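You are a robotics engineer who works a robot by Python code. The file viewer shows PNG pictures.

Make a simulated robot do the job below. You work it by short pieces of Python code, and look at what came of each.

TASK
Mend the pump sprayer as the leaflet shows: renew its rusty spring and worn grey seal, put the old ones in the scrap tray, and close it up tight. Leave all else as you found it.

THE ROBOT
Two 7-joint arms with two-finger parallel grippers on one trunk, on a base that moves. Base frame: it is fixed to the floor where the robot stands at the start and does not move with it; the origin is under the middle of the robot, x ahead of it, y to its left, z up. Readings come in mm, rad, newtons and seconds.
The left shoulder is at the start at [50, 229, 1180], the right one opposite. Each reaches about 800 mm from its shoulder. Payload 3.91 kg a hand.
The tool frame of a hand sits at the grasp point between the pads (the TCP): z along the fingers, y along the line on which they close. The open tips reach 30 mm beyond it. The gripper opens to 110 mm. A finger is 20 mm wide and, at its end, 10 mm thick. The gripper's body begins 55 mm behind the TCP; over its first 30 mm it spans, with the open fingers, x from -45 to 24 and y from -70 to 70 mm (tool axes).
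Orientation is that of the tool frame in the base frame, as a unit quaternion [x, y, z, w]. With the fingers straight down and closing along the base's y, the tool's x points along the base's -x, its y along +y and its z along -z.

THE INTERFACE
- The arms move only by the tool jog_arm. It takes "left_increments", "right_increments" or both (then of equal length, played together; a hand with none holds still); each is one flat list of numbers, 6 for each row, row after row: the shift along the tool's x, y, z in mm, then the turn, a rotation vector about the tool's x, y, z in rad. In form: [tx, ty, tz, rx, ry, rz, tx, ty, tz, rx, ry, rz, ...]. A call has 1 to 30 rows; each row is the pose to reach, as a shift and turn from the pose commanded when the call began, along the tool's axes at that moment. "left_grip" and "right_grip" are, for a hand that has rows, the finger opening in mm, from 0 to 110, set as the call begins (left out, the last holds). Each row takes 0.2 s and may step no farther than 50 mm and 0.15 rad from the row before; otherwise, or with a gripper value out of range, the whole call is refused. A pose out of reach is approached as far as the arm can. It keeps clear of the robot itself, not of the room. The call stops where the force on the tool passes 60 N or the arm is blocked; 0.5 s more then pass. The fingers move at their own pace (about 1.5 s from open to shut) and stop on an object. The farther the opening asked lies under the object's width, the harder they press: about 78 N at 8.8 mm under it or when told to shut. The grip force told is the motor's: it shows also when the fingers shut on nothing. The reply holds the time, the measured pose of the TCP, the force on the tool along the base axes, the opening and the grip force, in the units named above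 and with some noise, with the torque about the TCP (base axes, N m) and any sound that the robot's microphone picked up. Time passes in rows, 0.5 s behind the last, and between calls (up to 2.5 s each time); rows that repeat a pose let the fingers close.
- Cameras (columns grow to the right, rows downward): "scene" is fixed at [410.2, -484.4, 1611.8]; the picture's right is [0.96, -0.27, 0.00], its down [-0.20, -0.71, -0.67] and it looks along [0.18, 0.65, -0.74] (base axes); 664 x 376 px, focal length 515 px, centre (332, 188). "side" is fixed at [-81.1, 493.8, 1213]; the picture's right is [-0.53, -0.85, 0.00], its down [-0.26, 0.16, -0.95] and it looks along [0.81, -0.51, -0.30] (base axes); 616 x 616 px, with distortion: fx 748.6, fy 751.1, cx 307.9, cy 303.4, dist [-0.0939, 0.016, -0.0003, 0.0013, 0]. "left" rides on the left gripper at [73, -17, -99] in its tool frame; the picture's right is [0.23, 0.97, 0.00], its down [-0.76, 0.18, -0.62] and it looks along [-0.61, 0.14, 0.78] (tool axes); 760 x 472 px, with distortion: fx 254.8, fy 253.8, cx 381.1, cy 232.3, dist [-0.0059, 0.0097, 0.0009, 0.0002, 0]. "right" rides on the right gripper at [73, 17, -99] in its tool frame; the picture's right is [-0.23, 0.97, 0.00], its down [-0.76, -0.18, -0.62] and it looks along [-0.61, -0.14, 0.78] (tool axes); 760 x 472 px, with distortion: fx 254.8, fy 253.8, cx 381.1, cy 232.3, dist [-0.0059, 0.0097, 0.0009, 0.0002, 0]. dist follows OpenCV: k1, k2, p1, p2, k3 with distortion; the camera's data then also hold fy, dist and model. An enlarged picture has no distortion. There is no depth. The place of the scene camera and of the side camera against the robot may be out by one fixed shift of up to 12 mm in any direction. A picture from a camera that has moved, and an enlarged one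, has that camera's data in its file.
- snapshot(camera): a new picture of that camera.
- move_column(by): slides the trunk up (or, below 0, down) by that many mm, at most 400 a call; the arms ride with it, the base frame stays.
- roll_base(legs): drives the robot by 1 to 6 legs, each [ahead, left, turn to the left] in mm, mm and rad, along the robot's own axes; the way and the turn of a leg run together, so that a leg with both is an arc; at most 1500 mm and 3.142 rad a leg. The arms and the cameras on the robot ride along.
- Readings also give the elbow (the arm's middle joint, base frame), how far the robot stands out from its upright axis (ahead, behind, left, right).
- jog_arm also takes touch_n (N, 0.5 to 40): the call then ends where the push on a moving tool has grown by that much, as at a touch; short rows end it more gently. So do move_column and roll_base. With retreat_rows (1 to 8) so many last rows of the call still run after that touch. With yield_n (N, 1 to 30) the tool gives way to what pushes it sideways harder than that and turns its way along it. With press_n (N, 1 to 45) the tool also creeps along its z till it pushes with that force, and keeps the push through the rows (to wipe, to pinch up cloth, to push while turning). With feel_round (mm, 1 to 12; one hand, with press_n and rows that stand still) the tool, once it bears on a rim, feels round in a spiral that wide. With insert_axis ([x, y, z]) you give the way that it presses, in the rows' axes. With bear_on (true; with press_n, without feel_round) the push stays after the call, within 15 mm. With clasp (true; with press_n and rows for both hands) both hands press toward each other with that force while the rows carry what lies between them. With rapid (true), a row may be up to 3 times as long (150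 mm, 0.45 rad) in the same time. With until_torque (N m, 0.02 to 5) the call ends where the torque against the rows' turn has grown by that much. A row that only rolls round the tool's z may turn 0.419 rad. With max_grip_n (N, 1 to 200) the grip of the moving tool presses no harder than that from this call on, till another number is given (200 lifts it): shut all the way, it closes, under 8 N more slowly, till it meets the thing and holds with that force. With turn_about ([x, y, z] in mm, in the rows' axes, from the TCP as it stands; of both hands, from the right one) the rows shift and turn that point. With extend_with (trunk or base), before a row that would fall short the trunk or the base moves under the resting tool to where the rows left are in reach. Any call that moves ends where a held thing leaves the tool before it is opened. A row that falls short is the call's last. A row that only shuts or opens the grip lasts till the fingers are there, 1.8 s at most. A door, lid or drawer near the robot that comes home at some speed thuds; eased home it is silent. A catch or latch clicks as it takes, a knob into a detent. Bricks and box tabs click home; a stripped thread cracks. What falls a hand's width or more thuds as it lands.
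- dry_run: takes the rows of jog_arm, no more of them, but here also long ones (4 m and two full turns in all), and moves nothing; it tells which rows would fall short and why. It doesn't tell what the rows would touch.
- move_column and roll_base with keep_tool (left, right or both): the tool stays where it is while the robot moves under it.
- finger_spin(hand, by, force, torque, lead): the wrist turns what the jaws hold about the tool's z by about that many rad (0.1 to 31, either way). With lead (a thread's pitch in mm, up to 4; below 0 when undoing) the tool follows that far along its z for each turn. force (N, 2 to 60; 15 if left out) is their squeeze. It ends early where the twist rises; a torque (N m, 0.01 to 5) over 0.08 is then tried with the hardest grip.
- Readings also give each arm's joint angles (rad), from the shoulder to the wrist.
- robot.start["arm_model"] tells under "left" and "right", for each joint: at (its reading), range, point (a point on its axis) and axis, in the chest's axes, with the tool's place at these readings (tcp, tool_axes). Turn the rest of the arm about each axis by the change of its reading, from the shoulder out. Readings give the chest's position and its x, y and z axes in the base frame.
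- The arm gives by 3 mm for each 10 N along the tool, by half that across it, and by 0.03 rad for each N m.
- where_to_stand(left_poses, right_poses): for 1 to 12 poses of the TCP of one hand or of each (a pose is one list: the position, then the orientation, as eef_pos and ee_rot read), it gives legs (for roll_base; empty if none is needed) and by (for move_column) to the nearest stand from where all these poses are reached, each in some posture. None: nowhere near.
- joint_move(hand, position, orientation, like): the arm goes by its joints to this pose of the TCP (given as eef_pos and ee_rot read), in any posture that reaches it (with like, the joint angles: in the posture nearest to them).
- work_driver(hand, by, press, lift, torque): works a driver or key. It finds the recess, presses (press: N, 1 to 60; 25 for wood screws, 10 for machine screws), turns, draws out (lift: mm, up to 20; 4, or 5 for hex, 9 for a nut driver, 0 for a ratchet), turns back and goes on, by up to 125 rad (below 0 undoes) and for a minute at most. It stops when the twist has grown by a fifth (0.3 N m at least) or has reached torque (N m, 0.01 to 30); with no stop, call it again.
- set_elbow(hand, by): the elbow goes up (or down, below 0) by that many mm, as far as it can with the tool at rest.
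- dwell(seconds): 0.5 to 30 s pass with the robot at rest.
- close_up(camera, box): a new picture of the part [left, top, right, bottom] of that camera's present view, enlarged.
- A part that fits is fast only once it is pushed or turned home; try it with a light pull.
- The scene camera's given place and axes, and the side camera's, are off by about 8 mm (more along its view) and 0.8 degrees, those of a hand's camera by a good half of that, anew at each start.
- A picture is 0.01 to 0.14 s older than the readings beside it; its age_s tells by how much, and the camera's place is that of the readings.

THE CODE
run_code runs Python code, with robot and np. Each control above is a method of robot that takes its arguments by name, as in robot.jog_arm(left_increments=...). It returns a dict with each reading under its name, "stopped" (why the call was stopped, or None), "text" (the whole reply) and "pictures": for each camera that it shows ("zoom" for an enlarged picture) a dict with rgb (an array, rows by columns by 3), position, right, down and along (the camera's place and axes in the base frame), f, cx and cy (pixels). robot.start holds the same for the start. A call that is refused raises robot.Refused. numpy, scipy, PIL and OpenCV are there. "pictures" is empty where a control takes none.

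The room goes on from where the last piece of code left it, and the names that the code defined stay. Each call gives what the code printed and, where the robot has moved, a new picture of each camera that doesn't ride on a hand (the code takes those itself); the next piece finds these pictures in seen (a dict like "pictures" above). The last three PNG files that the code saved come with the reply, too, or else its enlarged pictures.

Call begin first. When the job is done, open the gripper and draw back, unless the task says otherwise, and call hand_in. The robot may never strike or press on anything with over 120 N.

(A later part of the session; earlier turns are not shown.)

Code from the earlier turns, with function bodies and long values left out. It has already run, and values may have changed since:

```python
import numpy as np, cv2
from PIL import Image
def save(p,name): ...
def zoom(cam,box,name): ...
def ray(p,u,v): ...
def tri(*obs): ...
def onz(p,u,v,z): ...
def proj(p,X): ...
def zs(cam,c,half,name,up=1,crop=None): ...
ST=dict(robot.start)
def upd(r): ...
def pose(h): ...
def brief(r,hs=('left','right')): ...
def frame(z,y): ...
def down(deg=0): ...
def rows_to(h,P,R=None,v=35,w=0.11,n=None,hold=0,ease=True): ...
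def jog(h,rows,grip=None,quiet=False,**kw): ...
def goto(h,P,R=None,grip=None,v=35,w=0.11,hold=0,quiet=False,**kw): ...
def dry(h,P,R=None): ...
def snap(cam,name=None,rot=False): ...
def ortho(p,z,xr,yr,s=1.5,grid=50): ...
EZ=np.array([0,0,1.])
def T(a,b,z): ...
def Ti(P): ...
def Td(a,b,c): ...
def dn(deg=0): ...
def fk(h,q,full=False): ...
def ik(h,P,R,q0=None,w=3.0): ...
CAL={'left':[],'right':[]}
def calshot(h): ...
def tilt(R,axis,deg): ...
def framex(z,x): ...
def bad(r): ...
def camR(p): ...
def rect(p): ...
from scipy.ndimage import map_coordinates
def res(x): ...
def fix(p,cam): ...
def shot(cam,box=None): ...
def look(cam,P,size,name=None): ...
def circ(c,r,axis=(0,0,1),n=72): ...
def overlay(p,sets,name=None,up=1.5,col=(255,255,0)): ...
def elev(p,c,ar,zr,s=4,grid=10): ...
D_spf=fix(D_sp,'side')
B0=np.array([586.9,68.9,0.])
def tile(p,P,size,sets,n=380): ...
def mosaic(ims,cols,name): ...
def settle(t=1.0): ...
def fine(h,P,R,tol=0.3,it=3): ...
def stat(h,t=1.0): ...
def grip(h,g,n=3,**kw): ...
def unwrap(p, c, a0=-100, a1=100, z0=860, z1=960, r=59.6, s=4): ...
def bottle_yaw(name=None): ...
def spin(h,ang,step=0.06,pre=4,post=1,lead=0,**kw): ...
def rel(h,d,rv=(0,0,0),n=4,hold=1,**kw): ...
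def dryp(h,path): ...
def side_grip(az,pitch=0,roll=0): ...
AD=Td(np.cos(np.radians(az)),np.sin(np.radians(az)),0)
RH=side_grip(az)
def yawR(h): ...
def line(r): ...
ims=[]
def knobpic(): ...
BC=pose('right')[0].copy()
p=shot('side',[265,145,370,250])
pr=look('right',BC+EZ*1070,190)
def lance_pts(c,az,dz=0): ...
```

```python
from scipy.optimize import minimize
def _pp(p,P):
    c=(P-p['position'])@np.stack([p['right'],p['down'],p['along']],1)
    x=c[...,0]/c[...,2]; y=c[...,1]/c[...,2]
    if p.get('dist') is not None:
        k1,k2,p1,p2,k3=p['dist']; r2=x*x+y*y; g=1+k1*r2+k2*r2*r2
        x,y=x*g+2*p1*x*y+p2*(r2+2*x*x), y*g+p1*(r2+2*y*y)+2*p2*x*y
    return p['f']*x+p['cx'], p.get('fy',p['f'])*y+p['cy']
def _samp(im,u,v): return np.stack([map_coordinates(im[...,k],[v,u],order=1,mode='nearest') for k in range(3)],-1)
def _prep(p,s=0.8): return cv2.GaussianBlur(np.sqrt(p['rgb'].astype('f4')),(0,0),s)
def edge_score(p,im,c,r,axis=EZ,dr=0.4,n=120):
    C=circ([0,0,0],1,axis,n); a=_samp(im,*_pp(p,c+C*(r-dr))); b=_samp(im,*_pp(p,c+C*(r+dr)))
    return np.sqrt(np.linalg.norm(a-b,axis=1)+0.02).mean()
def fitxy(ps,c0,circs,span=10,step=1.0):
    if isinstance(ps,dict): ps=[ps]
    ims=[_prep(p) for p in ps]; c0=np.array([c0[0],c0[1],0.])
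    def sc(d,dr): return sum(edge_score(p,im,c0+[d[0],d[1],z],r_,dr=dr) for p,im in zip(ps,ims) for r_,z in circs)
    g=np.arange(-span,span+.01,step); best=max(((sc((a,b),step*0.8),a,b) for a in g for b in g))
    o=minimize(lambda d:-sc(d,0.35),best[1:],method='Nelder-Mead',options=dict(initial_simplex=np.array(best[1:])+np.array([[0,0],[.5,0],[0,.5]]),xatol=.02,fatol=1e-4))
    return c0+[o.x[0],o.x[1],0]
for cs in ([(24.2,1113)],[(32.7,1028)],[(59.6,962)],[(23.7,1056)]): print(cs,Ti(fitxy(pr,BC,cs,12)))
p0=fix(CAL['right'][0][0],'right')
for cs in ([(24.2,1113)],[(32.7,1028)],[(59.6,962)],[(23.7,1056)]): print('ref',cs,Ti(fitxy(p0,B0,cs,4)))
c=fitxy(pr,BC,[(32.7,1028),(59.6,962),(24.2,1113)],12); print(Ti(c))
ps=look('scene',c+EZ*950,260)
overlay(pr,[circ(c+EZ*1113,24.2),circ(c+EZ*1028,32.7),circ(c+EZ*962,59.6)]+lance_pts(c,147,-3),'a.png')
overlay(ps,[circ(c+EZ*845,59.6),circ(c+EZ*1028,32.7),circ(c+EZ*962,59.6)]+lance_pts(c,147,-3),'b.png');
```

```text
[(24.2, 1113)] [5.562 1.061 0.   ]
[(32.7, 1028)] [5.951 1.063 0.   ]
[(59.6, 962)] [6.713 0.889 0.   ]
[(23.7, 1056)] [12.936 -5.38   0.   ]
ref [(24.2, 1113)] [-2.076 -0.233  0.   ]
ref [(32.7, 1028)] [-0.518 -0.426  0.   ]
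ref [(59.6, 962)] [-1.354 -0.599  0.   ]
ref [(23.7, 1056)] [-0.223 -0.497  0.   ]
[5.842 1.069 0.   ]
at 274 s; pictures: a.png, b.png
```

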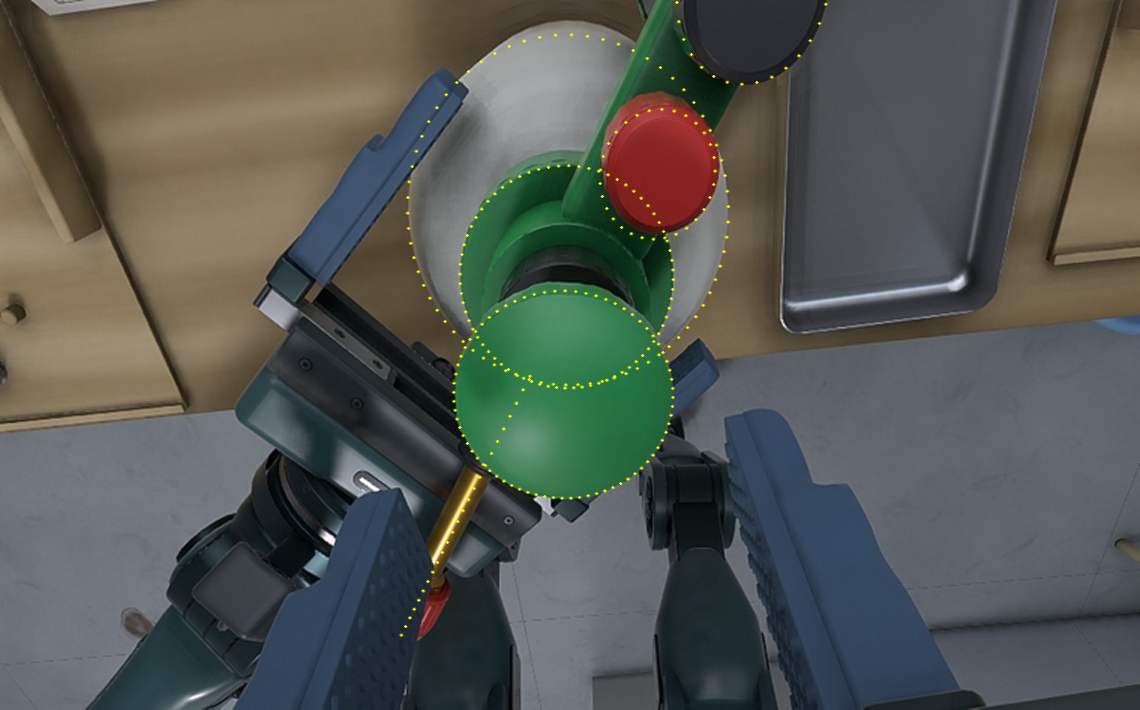

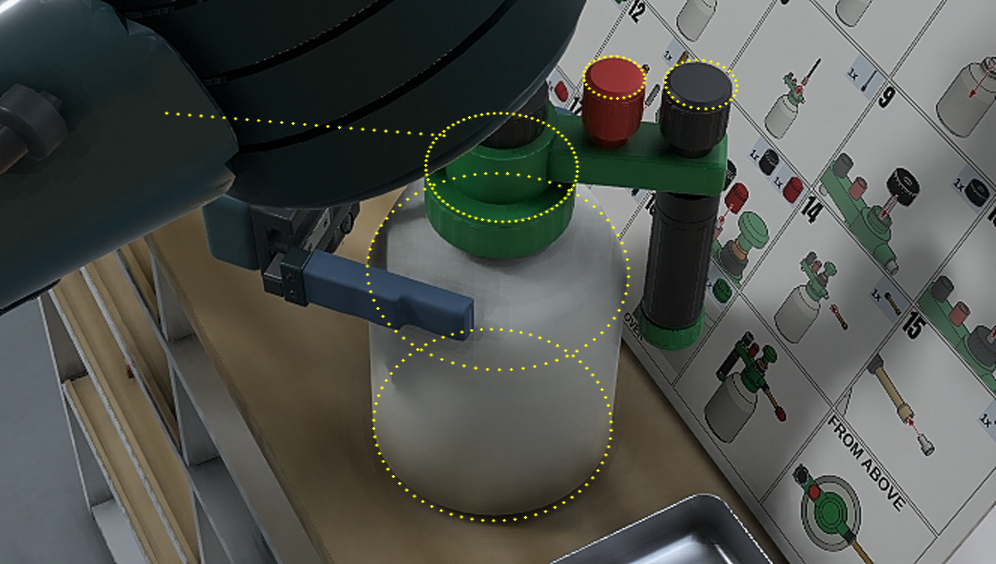

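```python
BC=c.copy(); LAT=np.cross(AD,EZ)
goto('left',BC+EZ*996-AD*15,RH,v=3,quiet=True); fine('left',BC+EZ*994-AD*15,RH,tol=0.7,it=2)
r=rel('left',[0,0,-18],n=12,hold=0,touch_n=4,quiet=True); print(r['stopped']); stat('left')
for i in range(6):
    r=rel('left',[0,0,-3],n=2,hold=1,quiet=True); line(r)
    if r['left_force'][2]>20 or r['stopped']: break
stat('left')
grip('left',90,n=8,max_grip_n=200,quiet=True); stat('left'); stat('left',2)
pr=look('right',BC+EZ*1070,190); c=fitxy(pr,BC,[(32.7,1028),(59.6,962),(24.2,1113)],5); print(Ti(c))
overlay(pr,[circ(c+EZ*1113,24.2),circ(c+EZ*1028,32.7),circ(c+EZ*962,59.6)]+lance_pts(c,147,-3),'a.png');
```

```text
fine left err [-0.15  0.53  0.1 ] ang 0.0039 its 2
stopped in row 12 (left hand): the force on the tool changed by as much as was asked; the commanded pose now lies on the row's line, as far along as the tool got
left T [ -4.5  12.6 981.5] z [ 0.64  -0.768 -0.003] yaw 129.8 F [ 0.09  0.1  -0.48] Tq [-0.03, -0.01, -0.01] gap 109.7 2.0
yawR -172.4 yawL 130.0 zR 1176.3 zL 981.4 TzR -0.01 TzL -0.04 FzR 0.5 FL [-0.8, -0.4, 3.5] gaps 109.7 60.5 None []
yawR -172.4 yawL 130.0 zR 1177.6 zL 981.0 TzR 0.01 TzL 0.01 FzR -0.2 FL [0.1, 0.3, 9.0] gaps 110.0 60.5 None []
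yawR -172.4 yawL 130.1 zR 1177.1 zL 981.7 TzR 0.01 TzL -0.02 FzR -0.1 FL [-2.5, 0.9, 13.2] gaps 110.0 60.5 None []
yawR -172.4 yawL 129.9 zR 1177.1 zL 981.4 TzR 0.0 TzL 0.04 FzR -0.4 FL [-3.5, -0.6, 16.9] gaps 110.0 60.5 None []
yawR -172.4 yawL 130.1 zR 1177.2 zL 981.3 TzR 0.0 TzL 0.05 FzR -0.3 FL [-3.4, 1.8, 18.8] gaps 110.0 60.5 None []
yawR -172.4 yawL 130.1 zR 1177.4 zL 980.6 TzR -0.01 TzL -0.02 FzR -0.3 FL [-4.7, 0.9, 25.3] gaps 110.1 60.5 None []
left T [ -4.6  11.8 980.5] z [ 0.643 -0.765  0.04 ] yaw 130.0 F [-3.77  1.69 25.11] Tq [-0.28, -0.19, 0.01] gap 110.1 3.7
left T [ -4.4  11.7 980.4] z [ 0.642 -0.766  0.039] yaw 130.0 F [-3.03  1.31 23.36] Tq [-0.36, -0.07, -0.12] gap 109.3 74.2
left T [ -4.3  11.7 980.4] z [ 0.643 -0.765  0.04 ] yaw 130.0 F [-3.19  1.42 23.53] Tq [-0.25, -0.06, -0.11] gap 109.3 73.4
[5.675 0.955 0.   ]
at 294 s; pictures: scene, side, a.png
```

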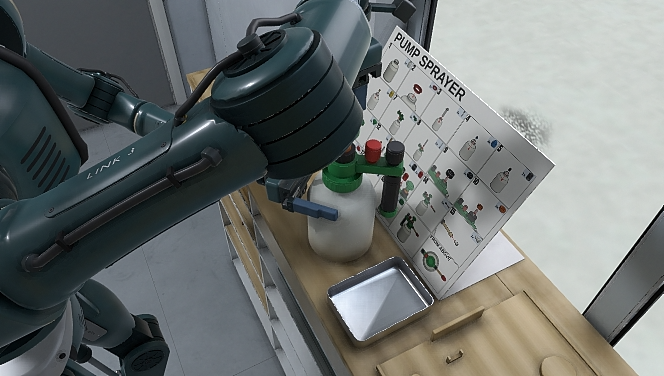

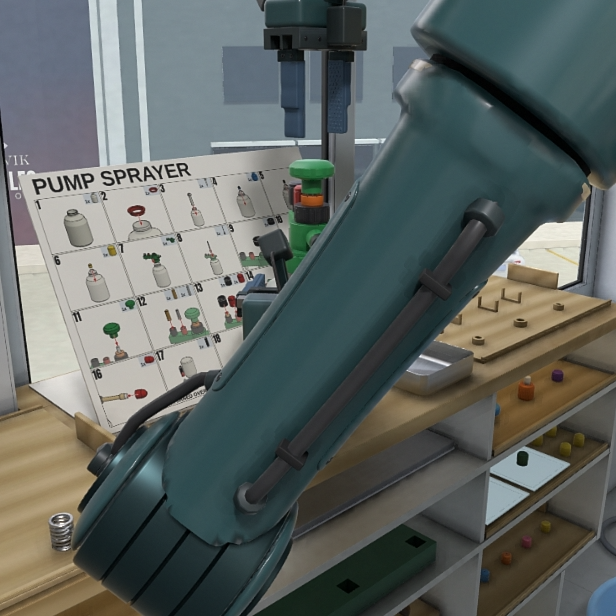

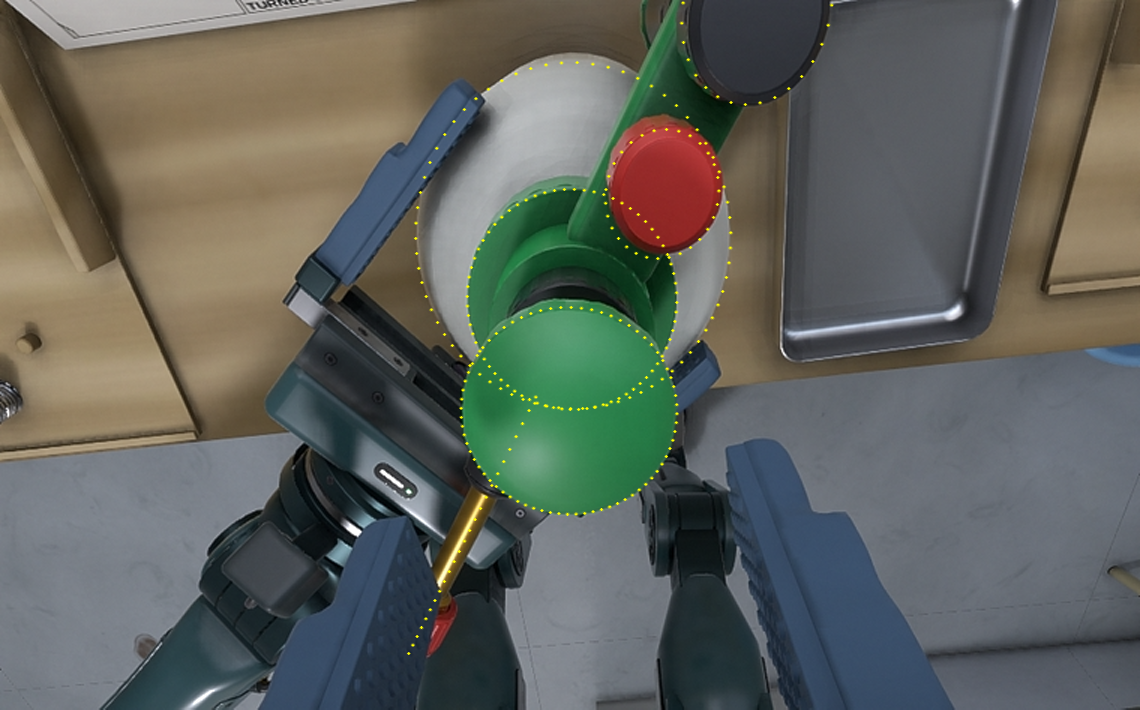

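```python
BC=c.copy()
goto('right',BC+EZ*1140,dn(-178),v=12,quiet=True,grip=58); fine('right',BC+EZ*1140,dn(-178),tol=0.6,it=2)
r=goto('right',BC+EZ*1070,dn(-178),v=6,touch_n=4,quiet=True); print(r['stopped']); fine('right',BC+EZ*1070,dn(-178),tol=0.6,it=1); stat('right')
grip('right',20,n=5,max_grip_n=200,quiet=True); stat('right'); stat('left')
PL_hold0=shot('left')
for i in range(10):
    r=spin('right',-0.04,step=0.02,pre=0,post=0,quiet=True); line(r)
    if r['stopped'] or abs(r['right_wrist_torque'][2])>3.0 or r['left_finger_gap']<104: break
pl=shot('left'); Image.fromarray(np.vstack([PL_hold0['rgb'],pl['rgb']])).save('a.png')
```

```text
fine right err [ 0.57 -2.22 -0.7 ] ang 0.0104 its 2
None
fine right err [ 0.86 -0.75 -0.8 ] ang 0.0081 its 1
right T [   4.9    1.7 1070.8] z [-0.006 -0.004 -1.   ] yaw -177.8 F [0.09 0.08 0.34] Tq [-0.02, 0.04, -0.01] gap 58.2 0.0
right T [   5.3    0.9 1070.3] z [-0.004 -0.004 -1.   ] yaw -178.1 F [ 1.22 -1.98  0.23] Tq [-0.02, 0.03, -0.1] gap 46.3 78.3
left T [ -3.4  11.8 980.5] z [ 0.647 -0.762  0.039] yaw 130.3 F [-2.29  0.93 23.74] Tq [-0.41, -0.06, 0.03] gap 109.2 73.5
yawR -177.6 yawL 130.8 zR 1070.3 zL 980.1 TzR -0.98 TzL 0.46 FzR 0.0 FL [-4.7, -1.0, 24.9] gaps 109.2 46.3 None []
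yawR -176.1 yawL 131.5 zR 1070.4 zL 980.1 TzR -1.26 TzL 0.79 FzR 0.6 FL [-3.3, -2.8, 25.3] gaps 109.2 46.3 None []
yawR -173.5 yawL 131.8 zR 1070.4 zL 980.1 TzR -1.19 TzL 0.89 FzR 0.7 FL [-4.3, -3.0, 25.5] gaps 109.2 46.4 None []
yawR -171.7 yawL 131.9 zR 1070.4 zL 980.0 TzR -1.43 TzL 0.92 FzR -0.9 FL [-4.0, -5.0, 25.9] gaps 109.2 46.3 None []
yawR -170.3 yawL 132.7 zR 1070.4 zL 979.5 TzR -1.95 TzL 1.48 FzR -0.8 FL [-2.1, -7.8, 28.8] gaps 109.2 46.3 None []
yawR -169.1 yawL 133.8 zR 1070.6 zL 979.5 TzR -2.56 TzL 2.01 FzR 0.7 FL [-3.3, -13.3, 31.7] gaps 109.2 46.3 None []
yawR -168.0 yawL 134.7 zR 1070.4 zL 979.6 TzR -2.98 TzL 3.07 FzR -0.7 FL [12.1, 4.0, 51.1] gaps 109.2 46.3 None []
yawR -166.0 yawL 134.3 zR 1070.4 zL 980.0 TzR -3.17 TzL 2.56 FzR 0.0 FL [4.4, -1.5, 46.3] gaps 109.3 46.3 None []
at 317 s; pictures: scene, side, a.png
```

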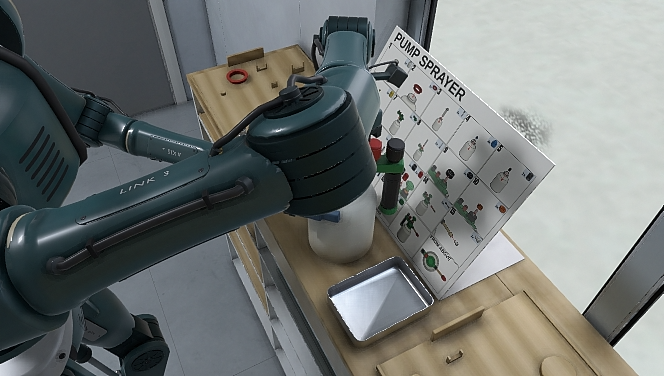

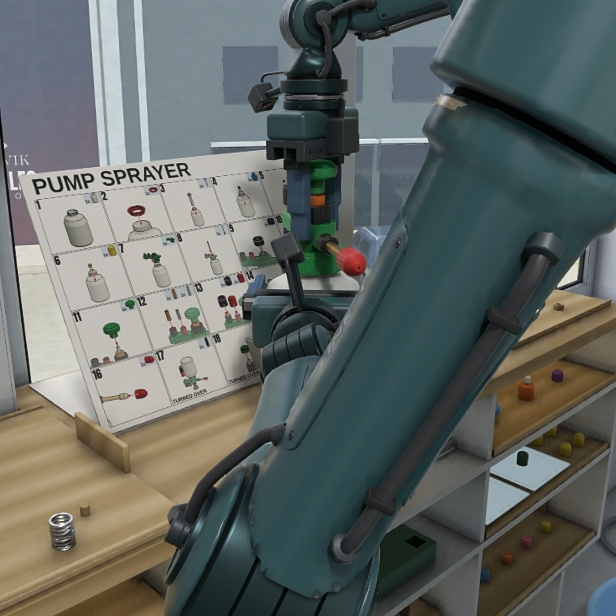

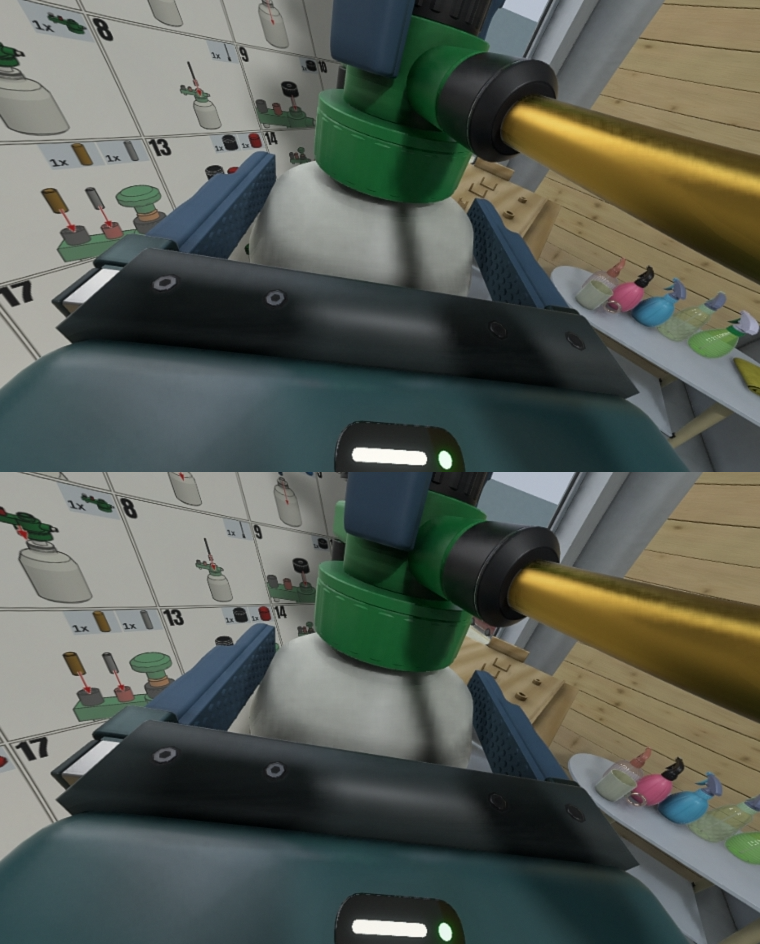

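```python
for i in range(6):
    r=spin('right',0.04,step=0.02,pre=0,post=0,quiet=True); line(r)
    if r['stopped'] or r['right_wrist_torque'][2]>-0.5: break
stat('left'); stat('right'); print(ST['left_joint angles'],ST['left_elbow'],ST['chest position'])
pl=shot('left'); Image.fromarray(np.vstack([PL_hold0['rgb'],pl['rgb']])).save('a.png')
pr=shot('right'); save(pr,'b.png')
look('scene',BC+EZ*950,260,'c.png');
```

```text
yawR -166.3 yawL 133.8 zR 1071.0 zL 980.2 TzR -2.35 TzL 2.3 FzR -1.2 FL [-6.3, -12.6, 31.6] gaps 109.3 46.2 None []
yawR -166.9 yawL 133.2 zR 1071.0 zL 980.2 TzR -1.49 TzL 1.73 FzR 0.3 FL [-6.6, -7.9, 28.2] gaps 109.3 46.2 None []
yawR -168.0 yawL 132.5 zR 1071.0 zL 980.3 TzR -0.87 TzL 1.1 FzR 1.9 FL [-3.8, -2.9, 26.4] gaps 109.3 46.2 None []
yawR -169.1 yawL 131.4 zR 1069.1 zL 980.3 TzR -0.33 TzL 0.59 FzR -0.7 FL [-0.9, 0.5, 25.7] gaps 109.3 46.2 None []
left T [ -1.1  12.7 980.3] z [ 0.656 -0.753  0.041] yaw 131.1 F [ 0.4   0.18 25.01] Tq [-0.19, -0.4, 0.55] gap 109.3 76.0
right T [   5.     0.1 1069. ] z [-0.002 -0.002 -1.   ] yaw -169.3 F [3.16 0.58 0.11] Tq [-0.08, 0.09, -0.41] gap 46.2 78.5
[0.431, 0.44, -0.993, 1.62, -2.142, -0.105, -0.41] [200.2, 379.9, 1004.7] [86.5, 6.6, 1261.9]
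at 322 s; pictures: scene, side, a.png, b.png, c.png
```

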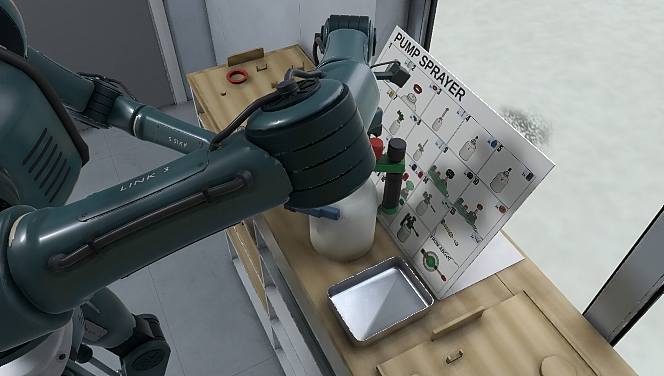

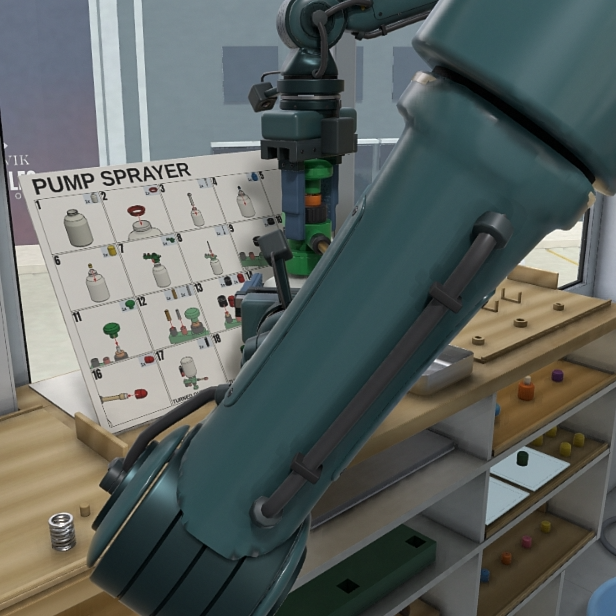

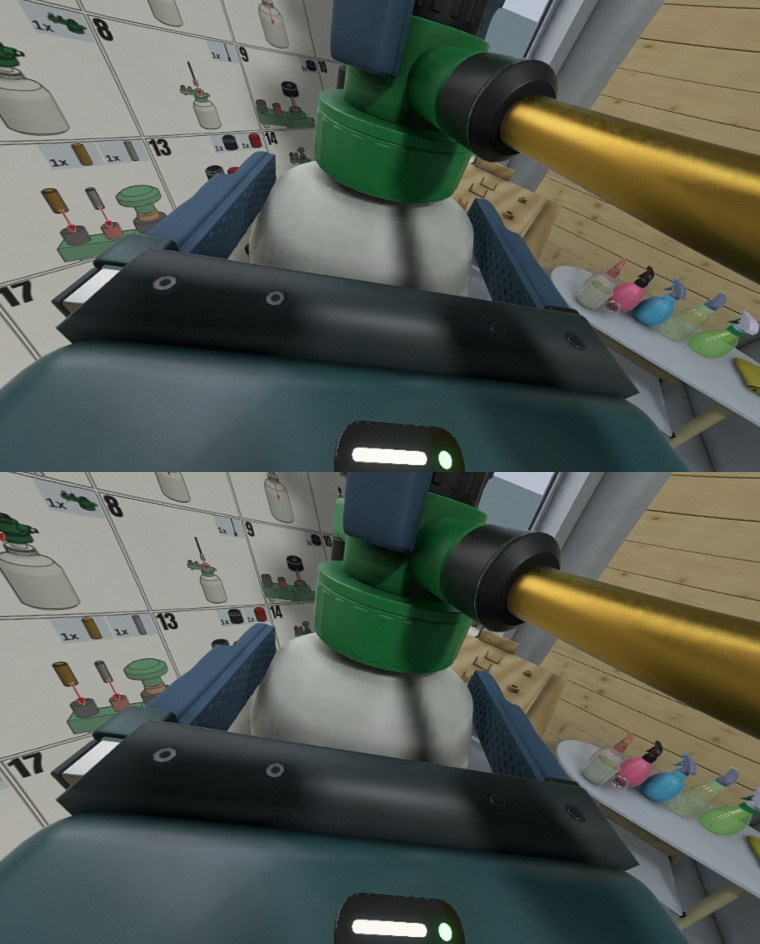

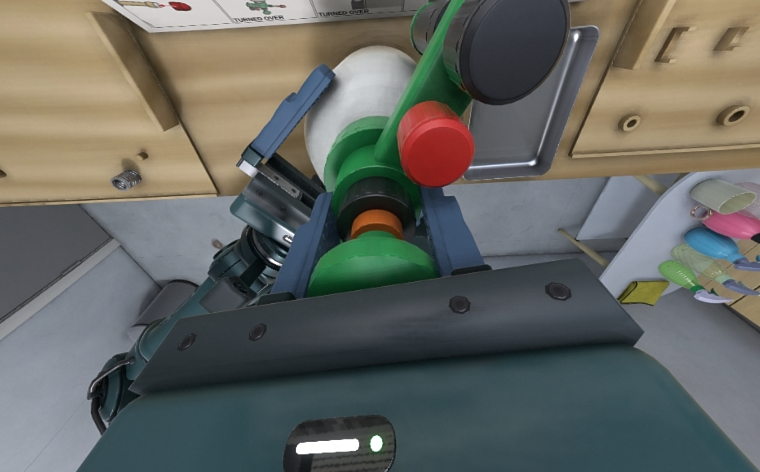

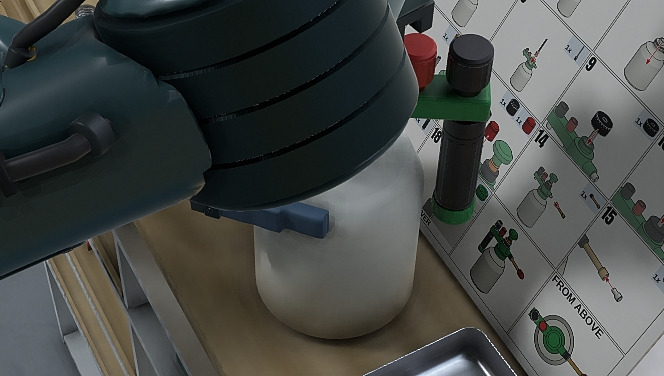

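```python
r=upd(robot.set_elbow(hand='left',by=130)); brief(r); stat('left'); print(ST['left_joint angles'],ST['left_elbow'])
pls=[shot('left')]
for i in range(14):
    r=spin('right',-0.035,step=0.018,pre=0,post=0,quiet=True); line(r)
    if r['stopped'] or abs(r['right_wrist_torque'][2])>3.4 or r['left_finger_gap']<104: break
print(ST['left_joint angles'],ST['left_elbow'])
pl=shot('left'); Image.fromarray(np.vstack([pls[0]['rgb'],pl['rgb']])).save('a.png')
```

```text
left [583.6  80.1 980. ] z [ 0.793 -0.607  0.039] y [-0.608 -0.794 -0.007] F [-3.6, 2.3, 28.5] T [-0.25, -0.34, 0.53] gap 109.3 75.1
right [ 591.7   69.7 1069. ] z [-0.004 -0.001 -1.   ] y [ 0.371 -0.929 -0.001] F [3.2, -1.2, -0.6] T [-0.05, 0.17, -0.23] gap 46.2 77.9
  t 324.1 stopped: None | extra: []
left T [ -1.1  11.5 980. ] z [ 0.658 -0.752  0.039] yaw 131.2 F [-3.42  3.13 28.01] Tq [-0.23, -0.33, 0.47] gap 109.3 75.0
[1.161, 0.482, -2.014, 1.616, -1.274, -0.778, -0.627] [319.3, 416.5, 1144.2]
yawR -169.1 yawL 131.5 zR 1070.8 zL 980.0 TzR -1.1 TzL 0.71 FzR -1.7 FL [-4.3, 0.7, 27.5] gaps 109.3 46.2 None []
yawR -168.2 yawL 132.4 zR 1070.7 zL 980.0 TzR -1.65 TzL 1.18 FzR 0.2 FL [-4.6, 0.6, 28.4] gaps 109.3 46.2 None []
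yawR -167.1 yawL 133.4 zR 1070.7 zL 980.0 TzR -2.28 TzL 1.74 FzR -0.6 FL [-5.4, -1.2, 29.3] gaps 109.3 46.2 None []
yawR -166.3 yawL 134.3 zR 1070.4 zL 980.0 TzR -2.73 TzL 2.17 FzR 0.0 FL [-5.9, -2.3, 30.3] gaps 109.3 46.1 None []
yawR -164.9 yawL 134.7 zR 1070.4 zL 980.0 TzR -3.04 TzL 2.51 FzR -1.1 FL [-7.8, -2.3, 32.1] gaps 109.3 46.1 None []
yawR -162.6 yawL 134.8 zR 1070.4 zL 980.0 TzR -2.79 TzL 2.58 FzR 0.2 FL [-7.7, -3.6, 30.9] gaps 109.3 46.1 None []
yawR -159.4 yawL 134.9 zR 1070.4 zL 980.0 TzR -2.31 TzL 2.53 FzR 0.7 FL [-6.6, -3.4, 30.9] gaps 109.3 46.2 None []
yawR -156.1 yawL 134.2 zR 1070.5 zL 980.0 TzR -1.59 TzL 2.03 FzR 0.5 FL [-5.2, -1.8, 30.8] gaps 109.3 46.2 None []
yawR -153.3 yawL 133.2 zR 1070.1 zL 979.8 TzR -1.15 TzL 1.63 FzR 0.8 FL [-4.9, 0.6, 29.0] gaps 109.3 46.2 None []
yawR -150.8 yawL 132.6 zR 1070.1 zL 979.8 TzR -0.92 TzL 1.29 FzR 0.0 FL [-5.1, -0.2, 29.0] gaps 109.3 46.2 None []
yawR -148.6 yawL 132.5 zR 1070.1 zL 979.8 TzR -0.7 TzL 1.18 FzR -0.5 FL [-4.0, 0.9, 29.3] gaps 109.3 46.2 None []
yawR -145.8 yawL 131.9 zR 1070.9 zL 979.8 TzR -0.46 TzL 0.86 FzR 0.4 FL [-3.8, 1.3, 27.8] gaps 109.3 46.2 None []
yawR -143.6 yawL 131.6 zR 1070.9 zL 979.8 TzR -0.25 TzL 0.65 FzR 0.1 FL [-3.9, 2.1, 27.6] gaps 109.3 46.2 None []
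yawR -140.5 yawL 131.1 zR 1070.9 zL 979.8 TzR -0.11 TzL 0.42 FzR 0.6 FL [-3.0, 2.7, 27.6] gaps 109.3 46.2 None []
[1.161, 0.482, -2.014, 1.616, -1.278, -0.778, -0.623] [320.8, 415.6, 1142.6]
at 334 s; pictures: scene, side, a.png
```

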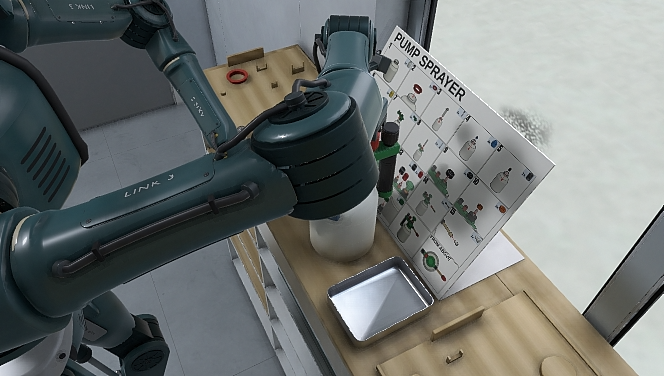

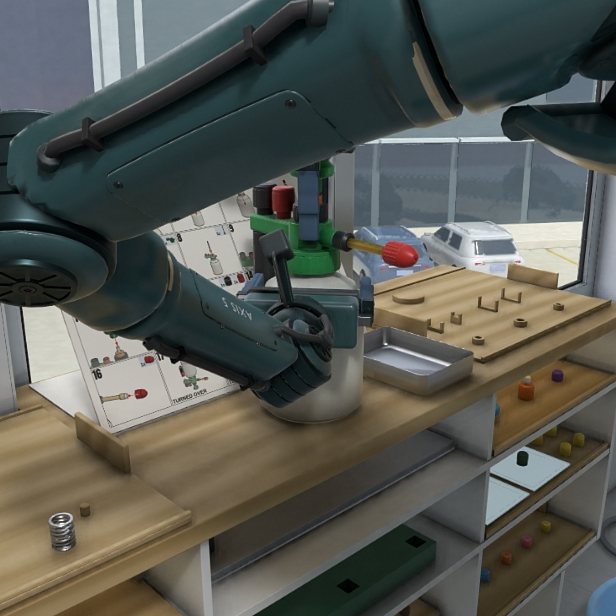

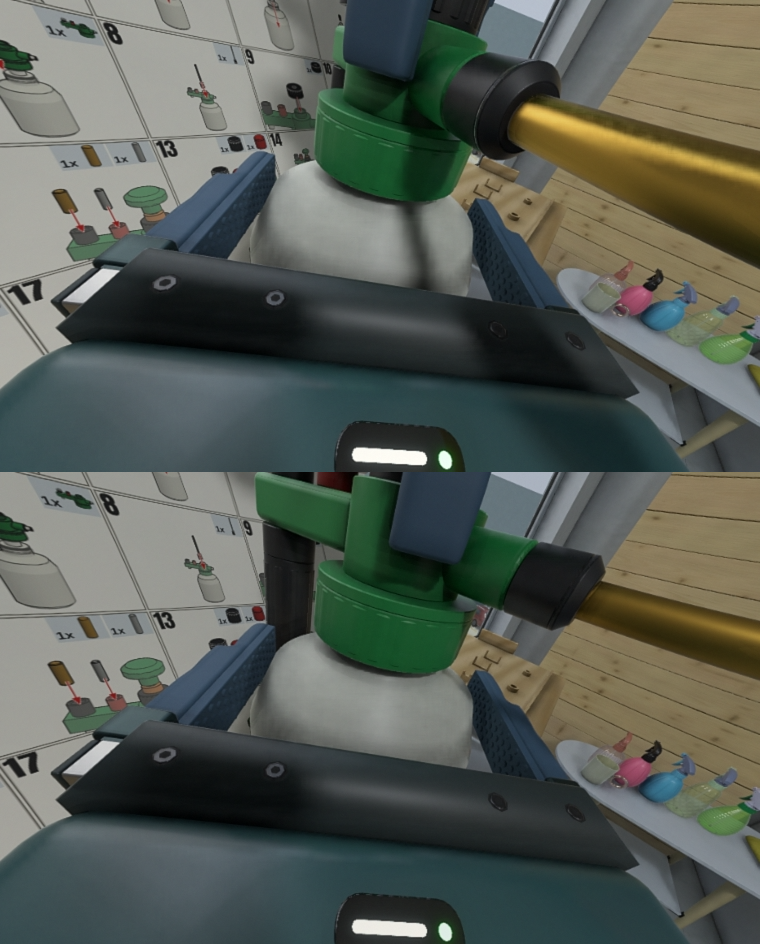

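```python
r=spin('right',-0.12,step=0.02,pre=0,post=0,quiet=True); line(r)
PR_grip=shot('right')
rel('right',[0,0,-2],n=2,quiet=True)
rel('left',[0,0,14],n=5,quiet=True); stat('left')
grip('left',110,n=3,quiet=True); stat('left')
rel('left',[0,0,9],n=3,quiet=True); stat('left'); stat('right')
p,_=pose('left')
r=goto('left',BC+EZ*992-AD*90,RH,v=10,touch_n=5,quiet=True); print(r['stopped'])
r=goto('left',BC+EZ*985-AD*205,RH,v=20,quiet=True); print(r['stopped'])
stat('left'); stat('right'); print(ST['left_joint angles'],ST['left_elbow'])
pl=look('left',BC+EZ*960,260,'a.png'); PL_marks0=pl
```

```text
yawR -133.7 yawL 130.8 zR 1071.0 zL 979.8 TzR -0.12 TzL 0.35 FzR -0.2 FL [-3.5, 2.2, 27.1] gaps 109.3 46.2 None []
left T [ -2.9  12.6 985.2] z [ 0.65  -0.759  0.016] yaw 130.6 F [-0.14  3.96 12.91] Tq [-0.11, -0.09, 0.11] gap 104.8 69.5
left T [ -2.3  13.3 988.2] z [ 0.656 -0.755  0.019] yaw 131.0 F [0.22 0.16 0.27] Tq [-0.02, -0.03, 0.01] gap 109.8 0.1
left T [ -4.   11.3 987.4] z [ 0.646 -0.763 -0.003] yaw 130.2 F [ 2.    1.83 -0.53] Tq [0.02, -0.01, 0.06] gap 109.8 0.4
right T [   6.8    1.4 1070.6] z [-0.005 -0.004 -1.   ] yaw -133.9 F [-0.34 -2.25  5.65] Tq [-0.03, 0.03, -0.04] gap 46.2 78.0
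stopped in row 2 (left hand): the force on the tool changed by as much as was asked; the commanded pose now lies on the row's line, as far along as the tool got
None
left T [-125.8  156.4  984. ] z [ 0.644 -0.765 -0.001] yaw 130.1 F [ 0.02 -0.58  0.12] Tq [0.0, 0.01, 0.02] gap 109.8 0.0
right T [   4.8    1.6 1071.2] z [-0.005 -0.006 -1.   ] yaw -133.9 F [-0.52 -0.91  0.08] Tq [-0.03, 0.03, 0.01] gap 46.2 77.7
[1.119, 1.047, -2.155, 2.066, -1.641, -0.81, -0.565] [189.5, 523.0, 1178.1]
at 353 s; pictures: scene, side, a.png
```

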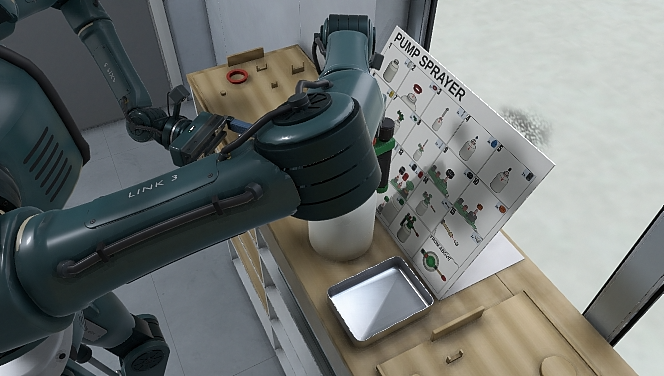

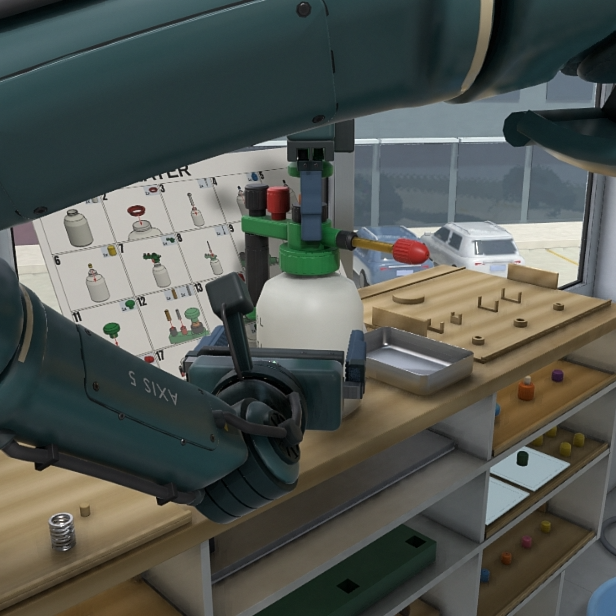

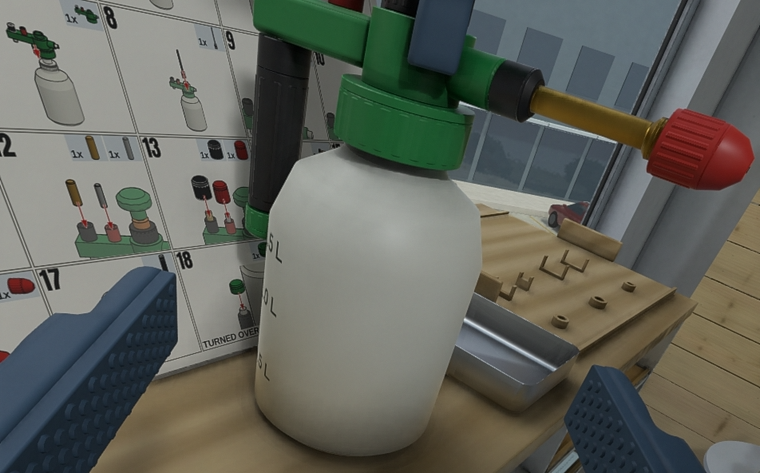

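```python
def marks(name=None):
    p=shot('left',[250,110,490,259]); 
    if name: save(p,name)
    return p
M0=marks(); ims=[M0['rgb']]
for i in range(6):
    r=spin('right',-0.5,step=0.06,pre=2 if i else 5,post=1,quiet=True,press_n=10); line(r); print('   ',Ti(pose('right')[0]))
    if r['stopped']: break
    if i%2: ims.append(marks()['rgb'])
stat('right'); mosaic(ims,2,'a.png')
```

```text
yawR -105.4 yawL 129.9 zR 1071.3 zL 984.1 TzR -0.09 TzL -0.02 FzR 8.9 FL [0.1, -0.2, 0.5] gaps 109.8 46.2 None []
    [   6.897    1.906 1071.3  ]
yawR -76.9 yawL 130.0 zR 1070.2 zL 984.2 TzR -0.07 TzL 0.01 FzR 10.5 FL [-0.1, -0.1, -0.1] gaps 109.8 46.2 None []
    [   6.953    2.71  1070.2  ]
yawR -48.1 yawL 130.0 zR 1071.5 zL 984.6 TzR -0.12 TzL 0.0 FzR 10.1 FL [-0.3, 0.2, 0.9] gaps 109.8 46.1 None []
    [   6.818    2.024 1071.5  ]
yawR -19.4 yawL 129.9 zR 1071.2 zL 984.6 TzR -0.14 TzL -0.01 FzR 9.9 FL [0.1, -0.6, 0.0] gaps 109.8 46.1 None []
    [   6.678    2.866 1071.2  ]
yawR 9.4 yawL 129.9 zR 1072.0 zL 984.7 TzR -0.03 TzL -0.01 FzR 9.4 FL [-0.5, -0.2, 0.3] gaps 109.8 46.1 None []
    [   5.446    1.784 1072.   ]
yawR 37.9 yawL 130.1 zR 1072.3 zL 984.7 TzR -0.09 TzL 0.0 FzR 11.1 FL [-0.3, 0.6, -1.0] gaps 109.8 46.1 None []
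    [   5.779    1.922 1072.3  ]
right T [   5.8    1.9 1072.3] z [ 0.003  0.003 -1.   ] yaw 38.1 F [-0.69 -0.12 10.84] Tq [0.05, -0.2, -0.09] gap 46.1 78.8
at 370 s; pictures: scene, side, a.png
```

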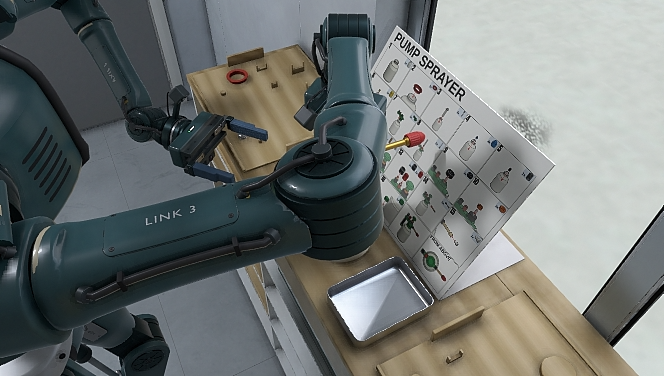

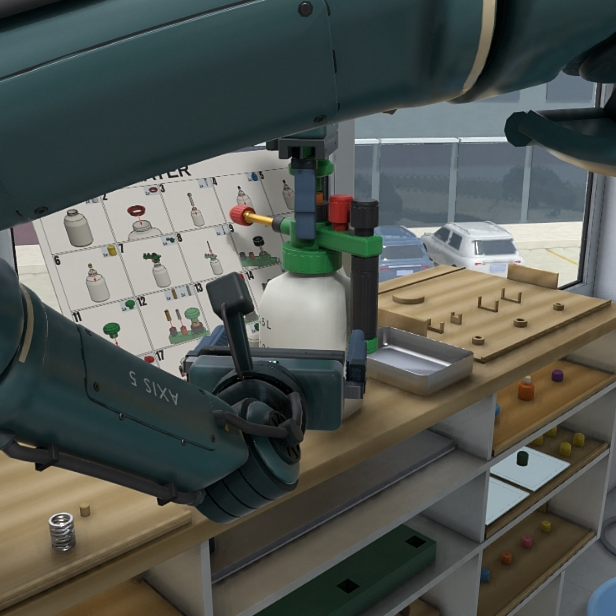

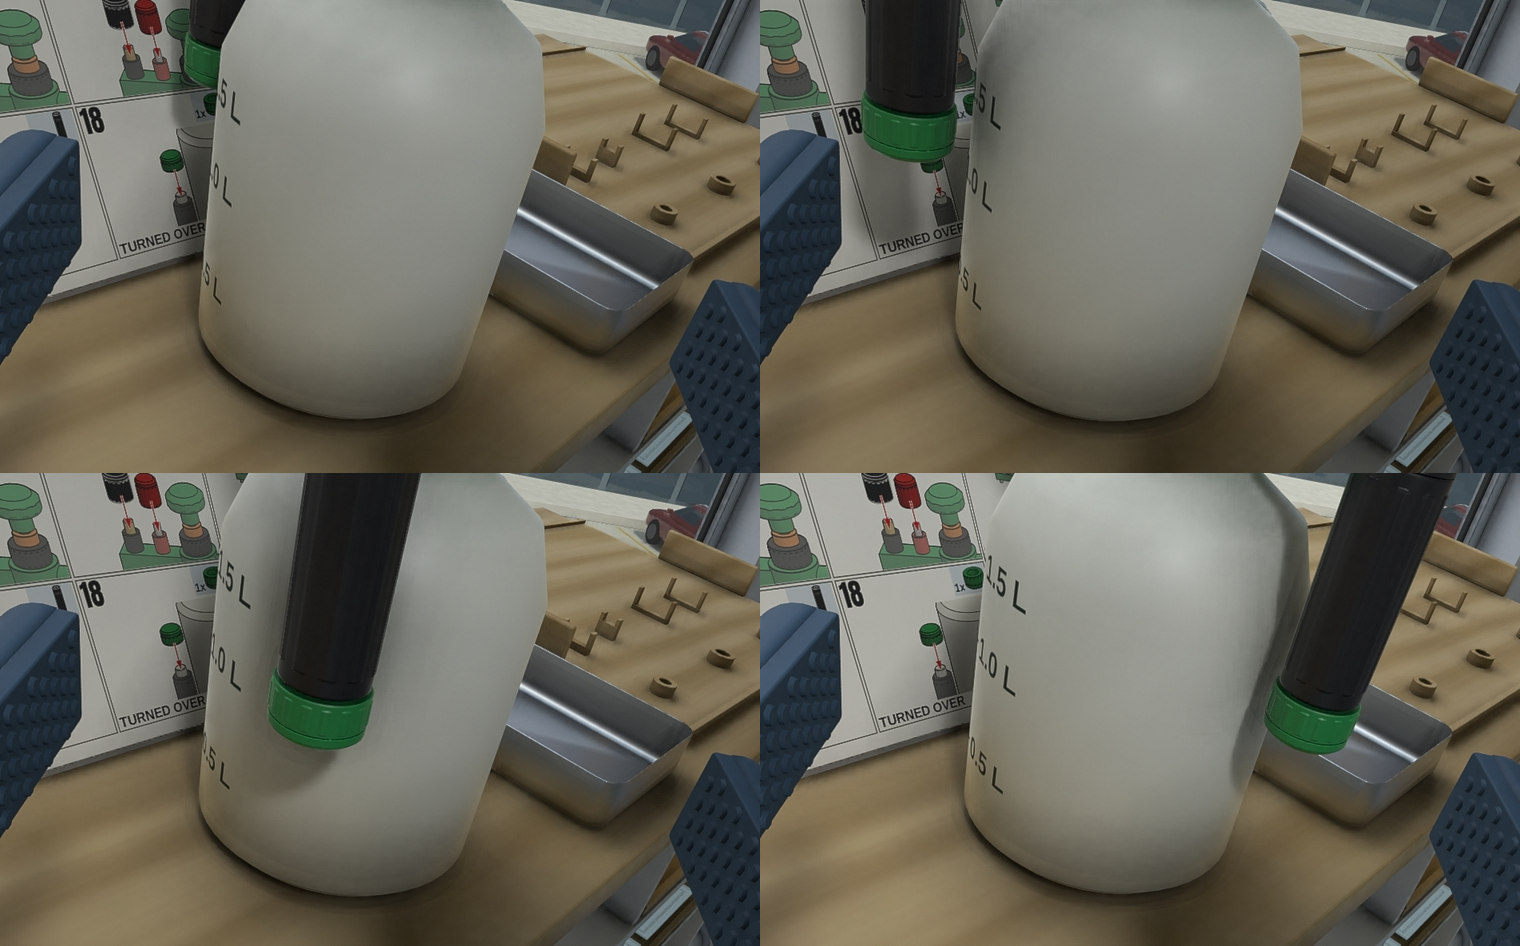

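```python
rel('right',[0,0,9],n=5,quiet=True); stat('right')
pl=shot('left',[200,0,560,224]); save(pl,'a.png')
p=shot('side',[255,200,375,320]); save(p,'b.png')
```

```text
right T [   6.3    0.8 1073.1] z [-0.001 -0.004 -1.   ] yaw 38.2 F [-0.27  0.27 -5.06] Tq [-0.02, -0.08, 0.02] gap 46.1 78.0
at 373 s; pictures: scene, side, a.png, b.png
```

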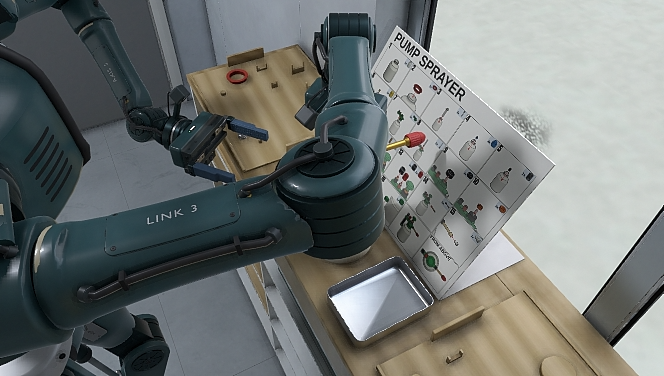

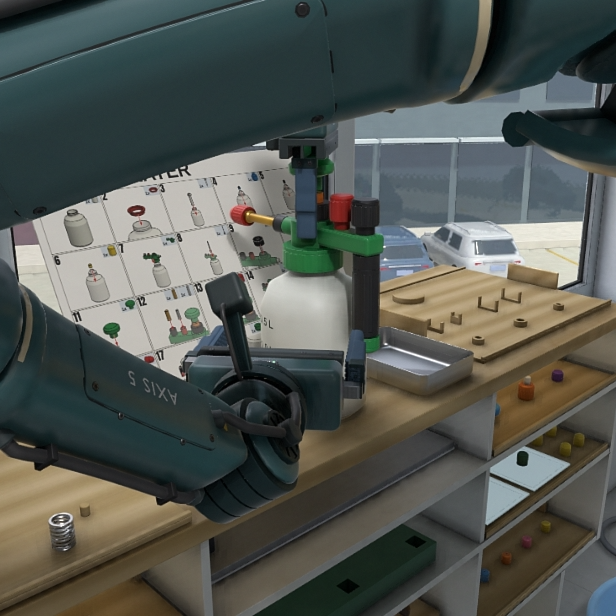

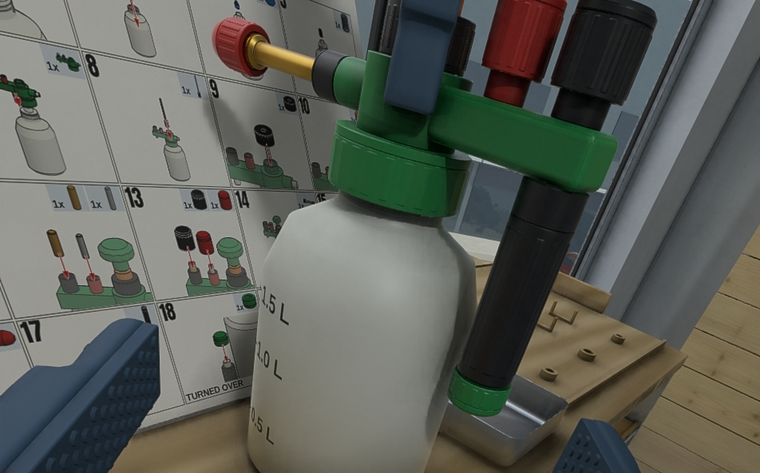

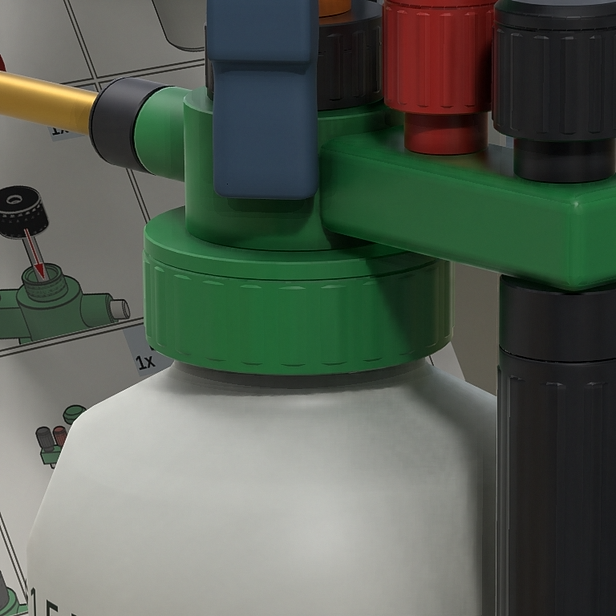

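```python
rel('right',[0,0,-5],n=4,quiet=True); stat('right')
grip('right',60,n=3,quiet=True); stat('right')
BC=pose('right')[0].copy(); BC[2]=0
goto('right',BC+EZ*1170,pose('right')[1],v=20,quiet=True)
goto('right',BC+EZ*1170,dn(-80),quiet=True); goto('right',BC+EZ*1170,dn(-197),quiet=True); stat('right')
pr=look('right',BC+EZ*1070,190); dz=1.8
c=fitxy(pr,BC,[(32.7,1028+dz),(59.6,962),(24.2,1113+dz)],6); print(Ti(c))
overlay(pr,[circ(c+EZ*(1113+dz),24.2),circ(c+EZ*(1028+dz),32.7),circ(c+EZ*962,59.6)]+lance_pts(c,358,-3+dz),'a.png');
```

```text
right T [   5.8    0.8 1073. ] z [-0.001 -0.004 -1.   ] yaw 38.2 F [-0.37 -1.43  3.21] Tq [0.02, -0.04, -0.01] gap 46.1 77.8
right T [   4.6    1.6 1072.2] z [-0.001 -0.004 -1.   ] yaw 38.2 F [ 0.13 -0.17 -0.21] Tq [-0.01, 0.02, 0.02] gap 60.3 0.0
right T [   3.7    2.2 1170. ] z [ 0.002 -0.    -1.   ] yaw 163.3 F [ 0.26 -0.12 -0.09] Tq [0.01, 0.02, -0.01] gap 60.3 0.1
[ 5.546 -1.169  0.   ]
at 389 s; pictures: scene, side, a.png
```

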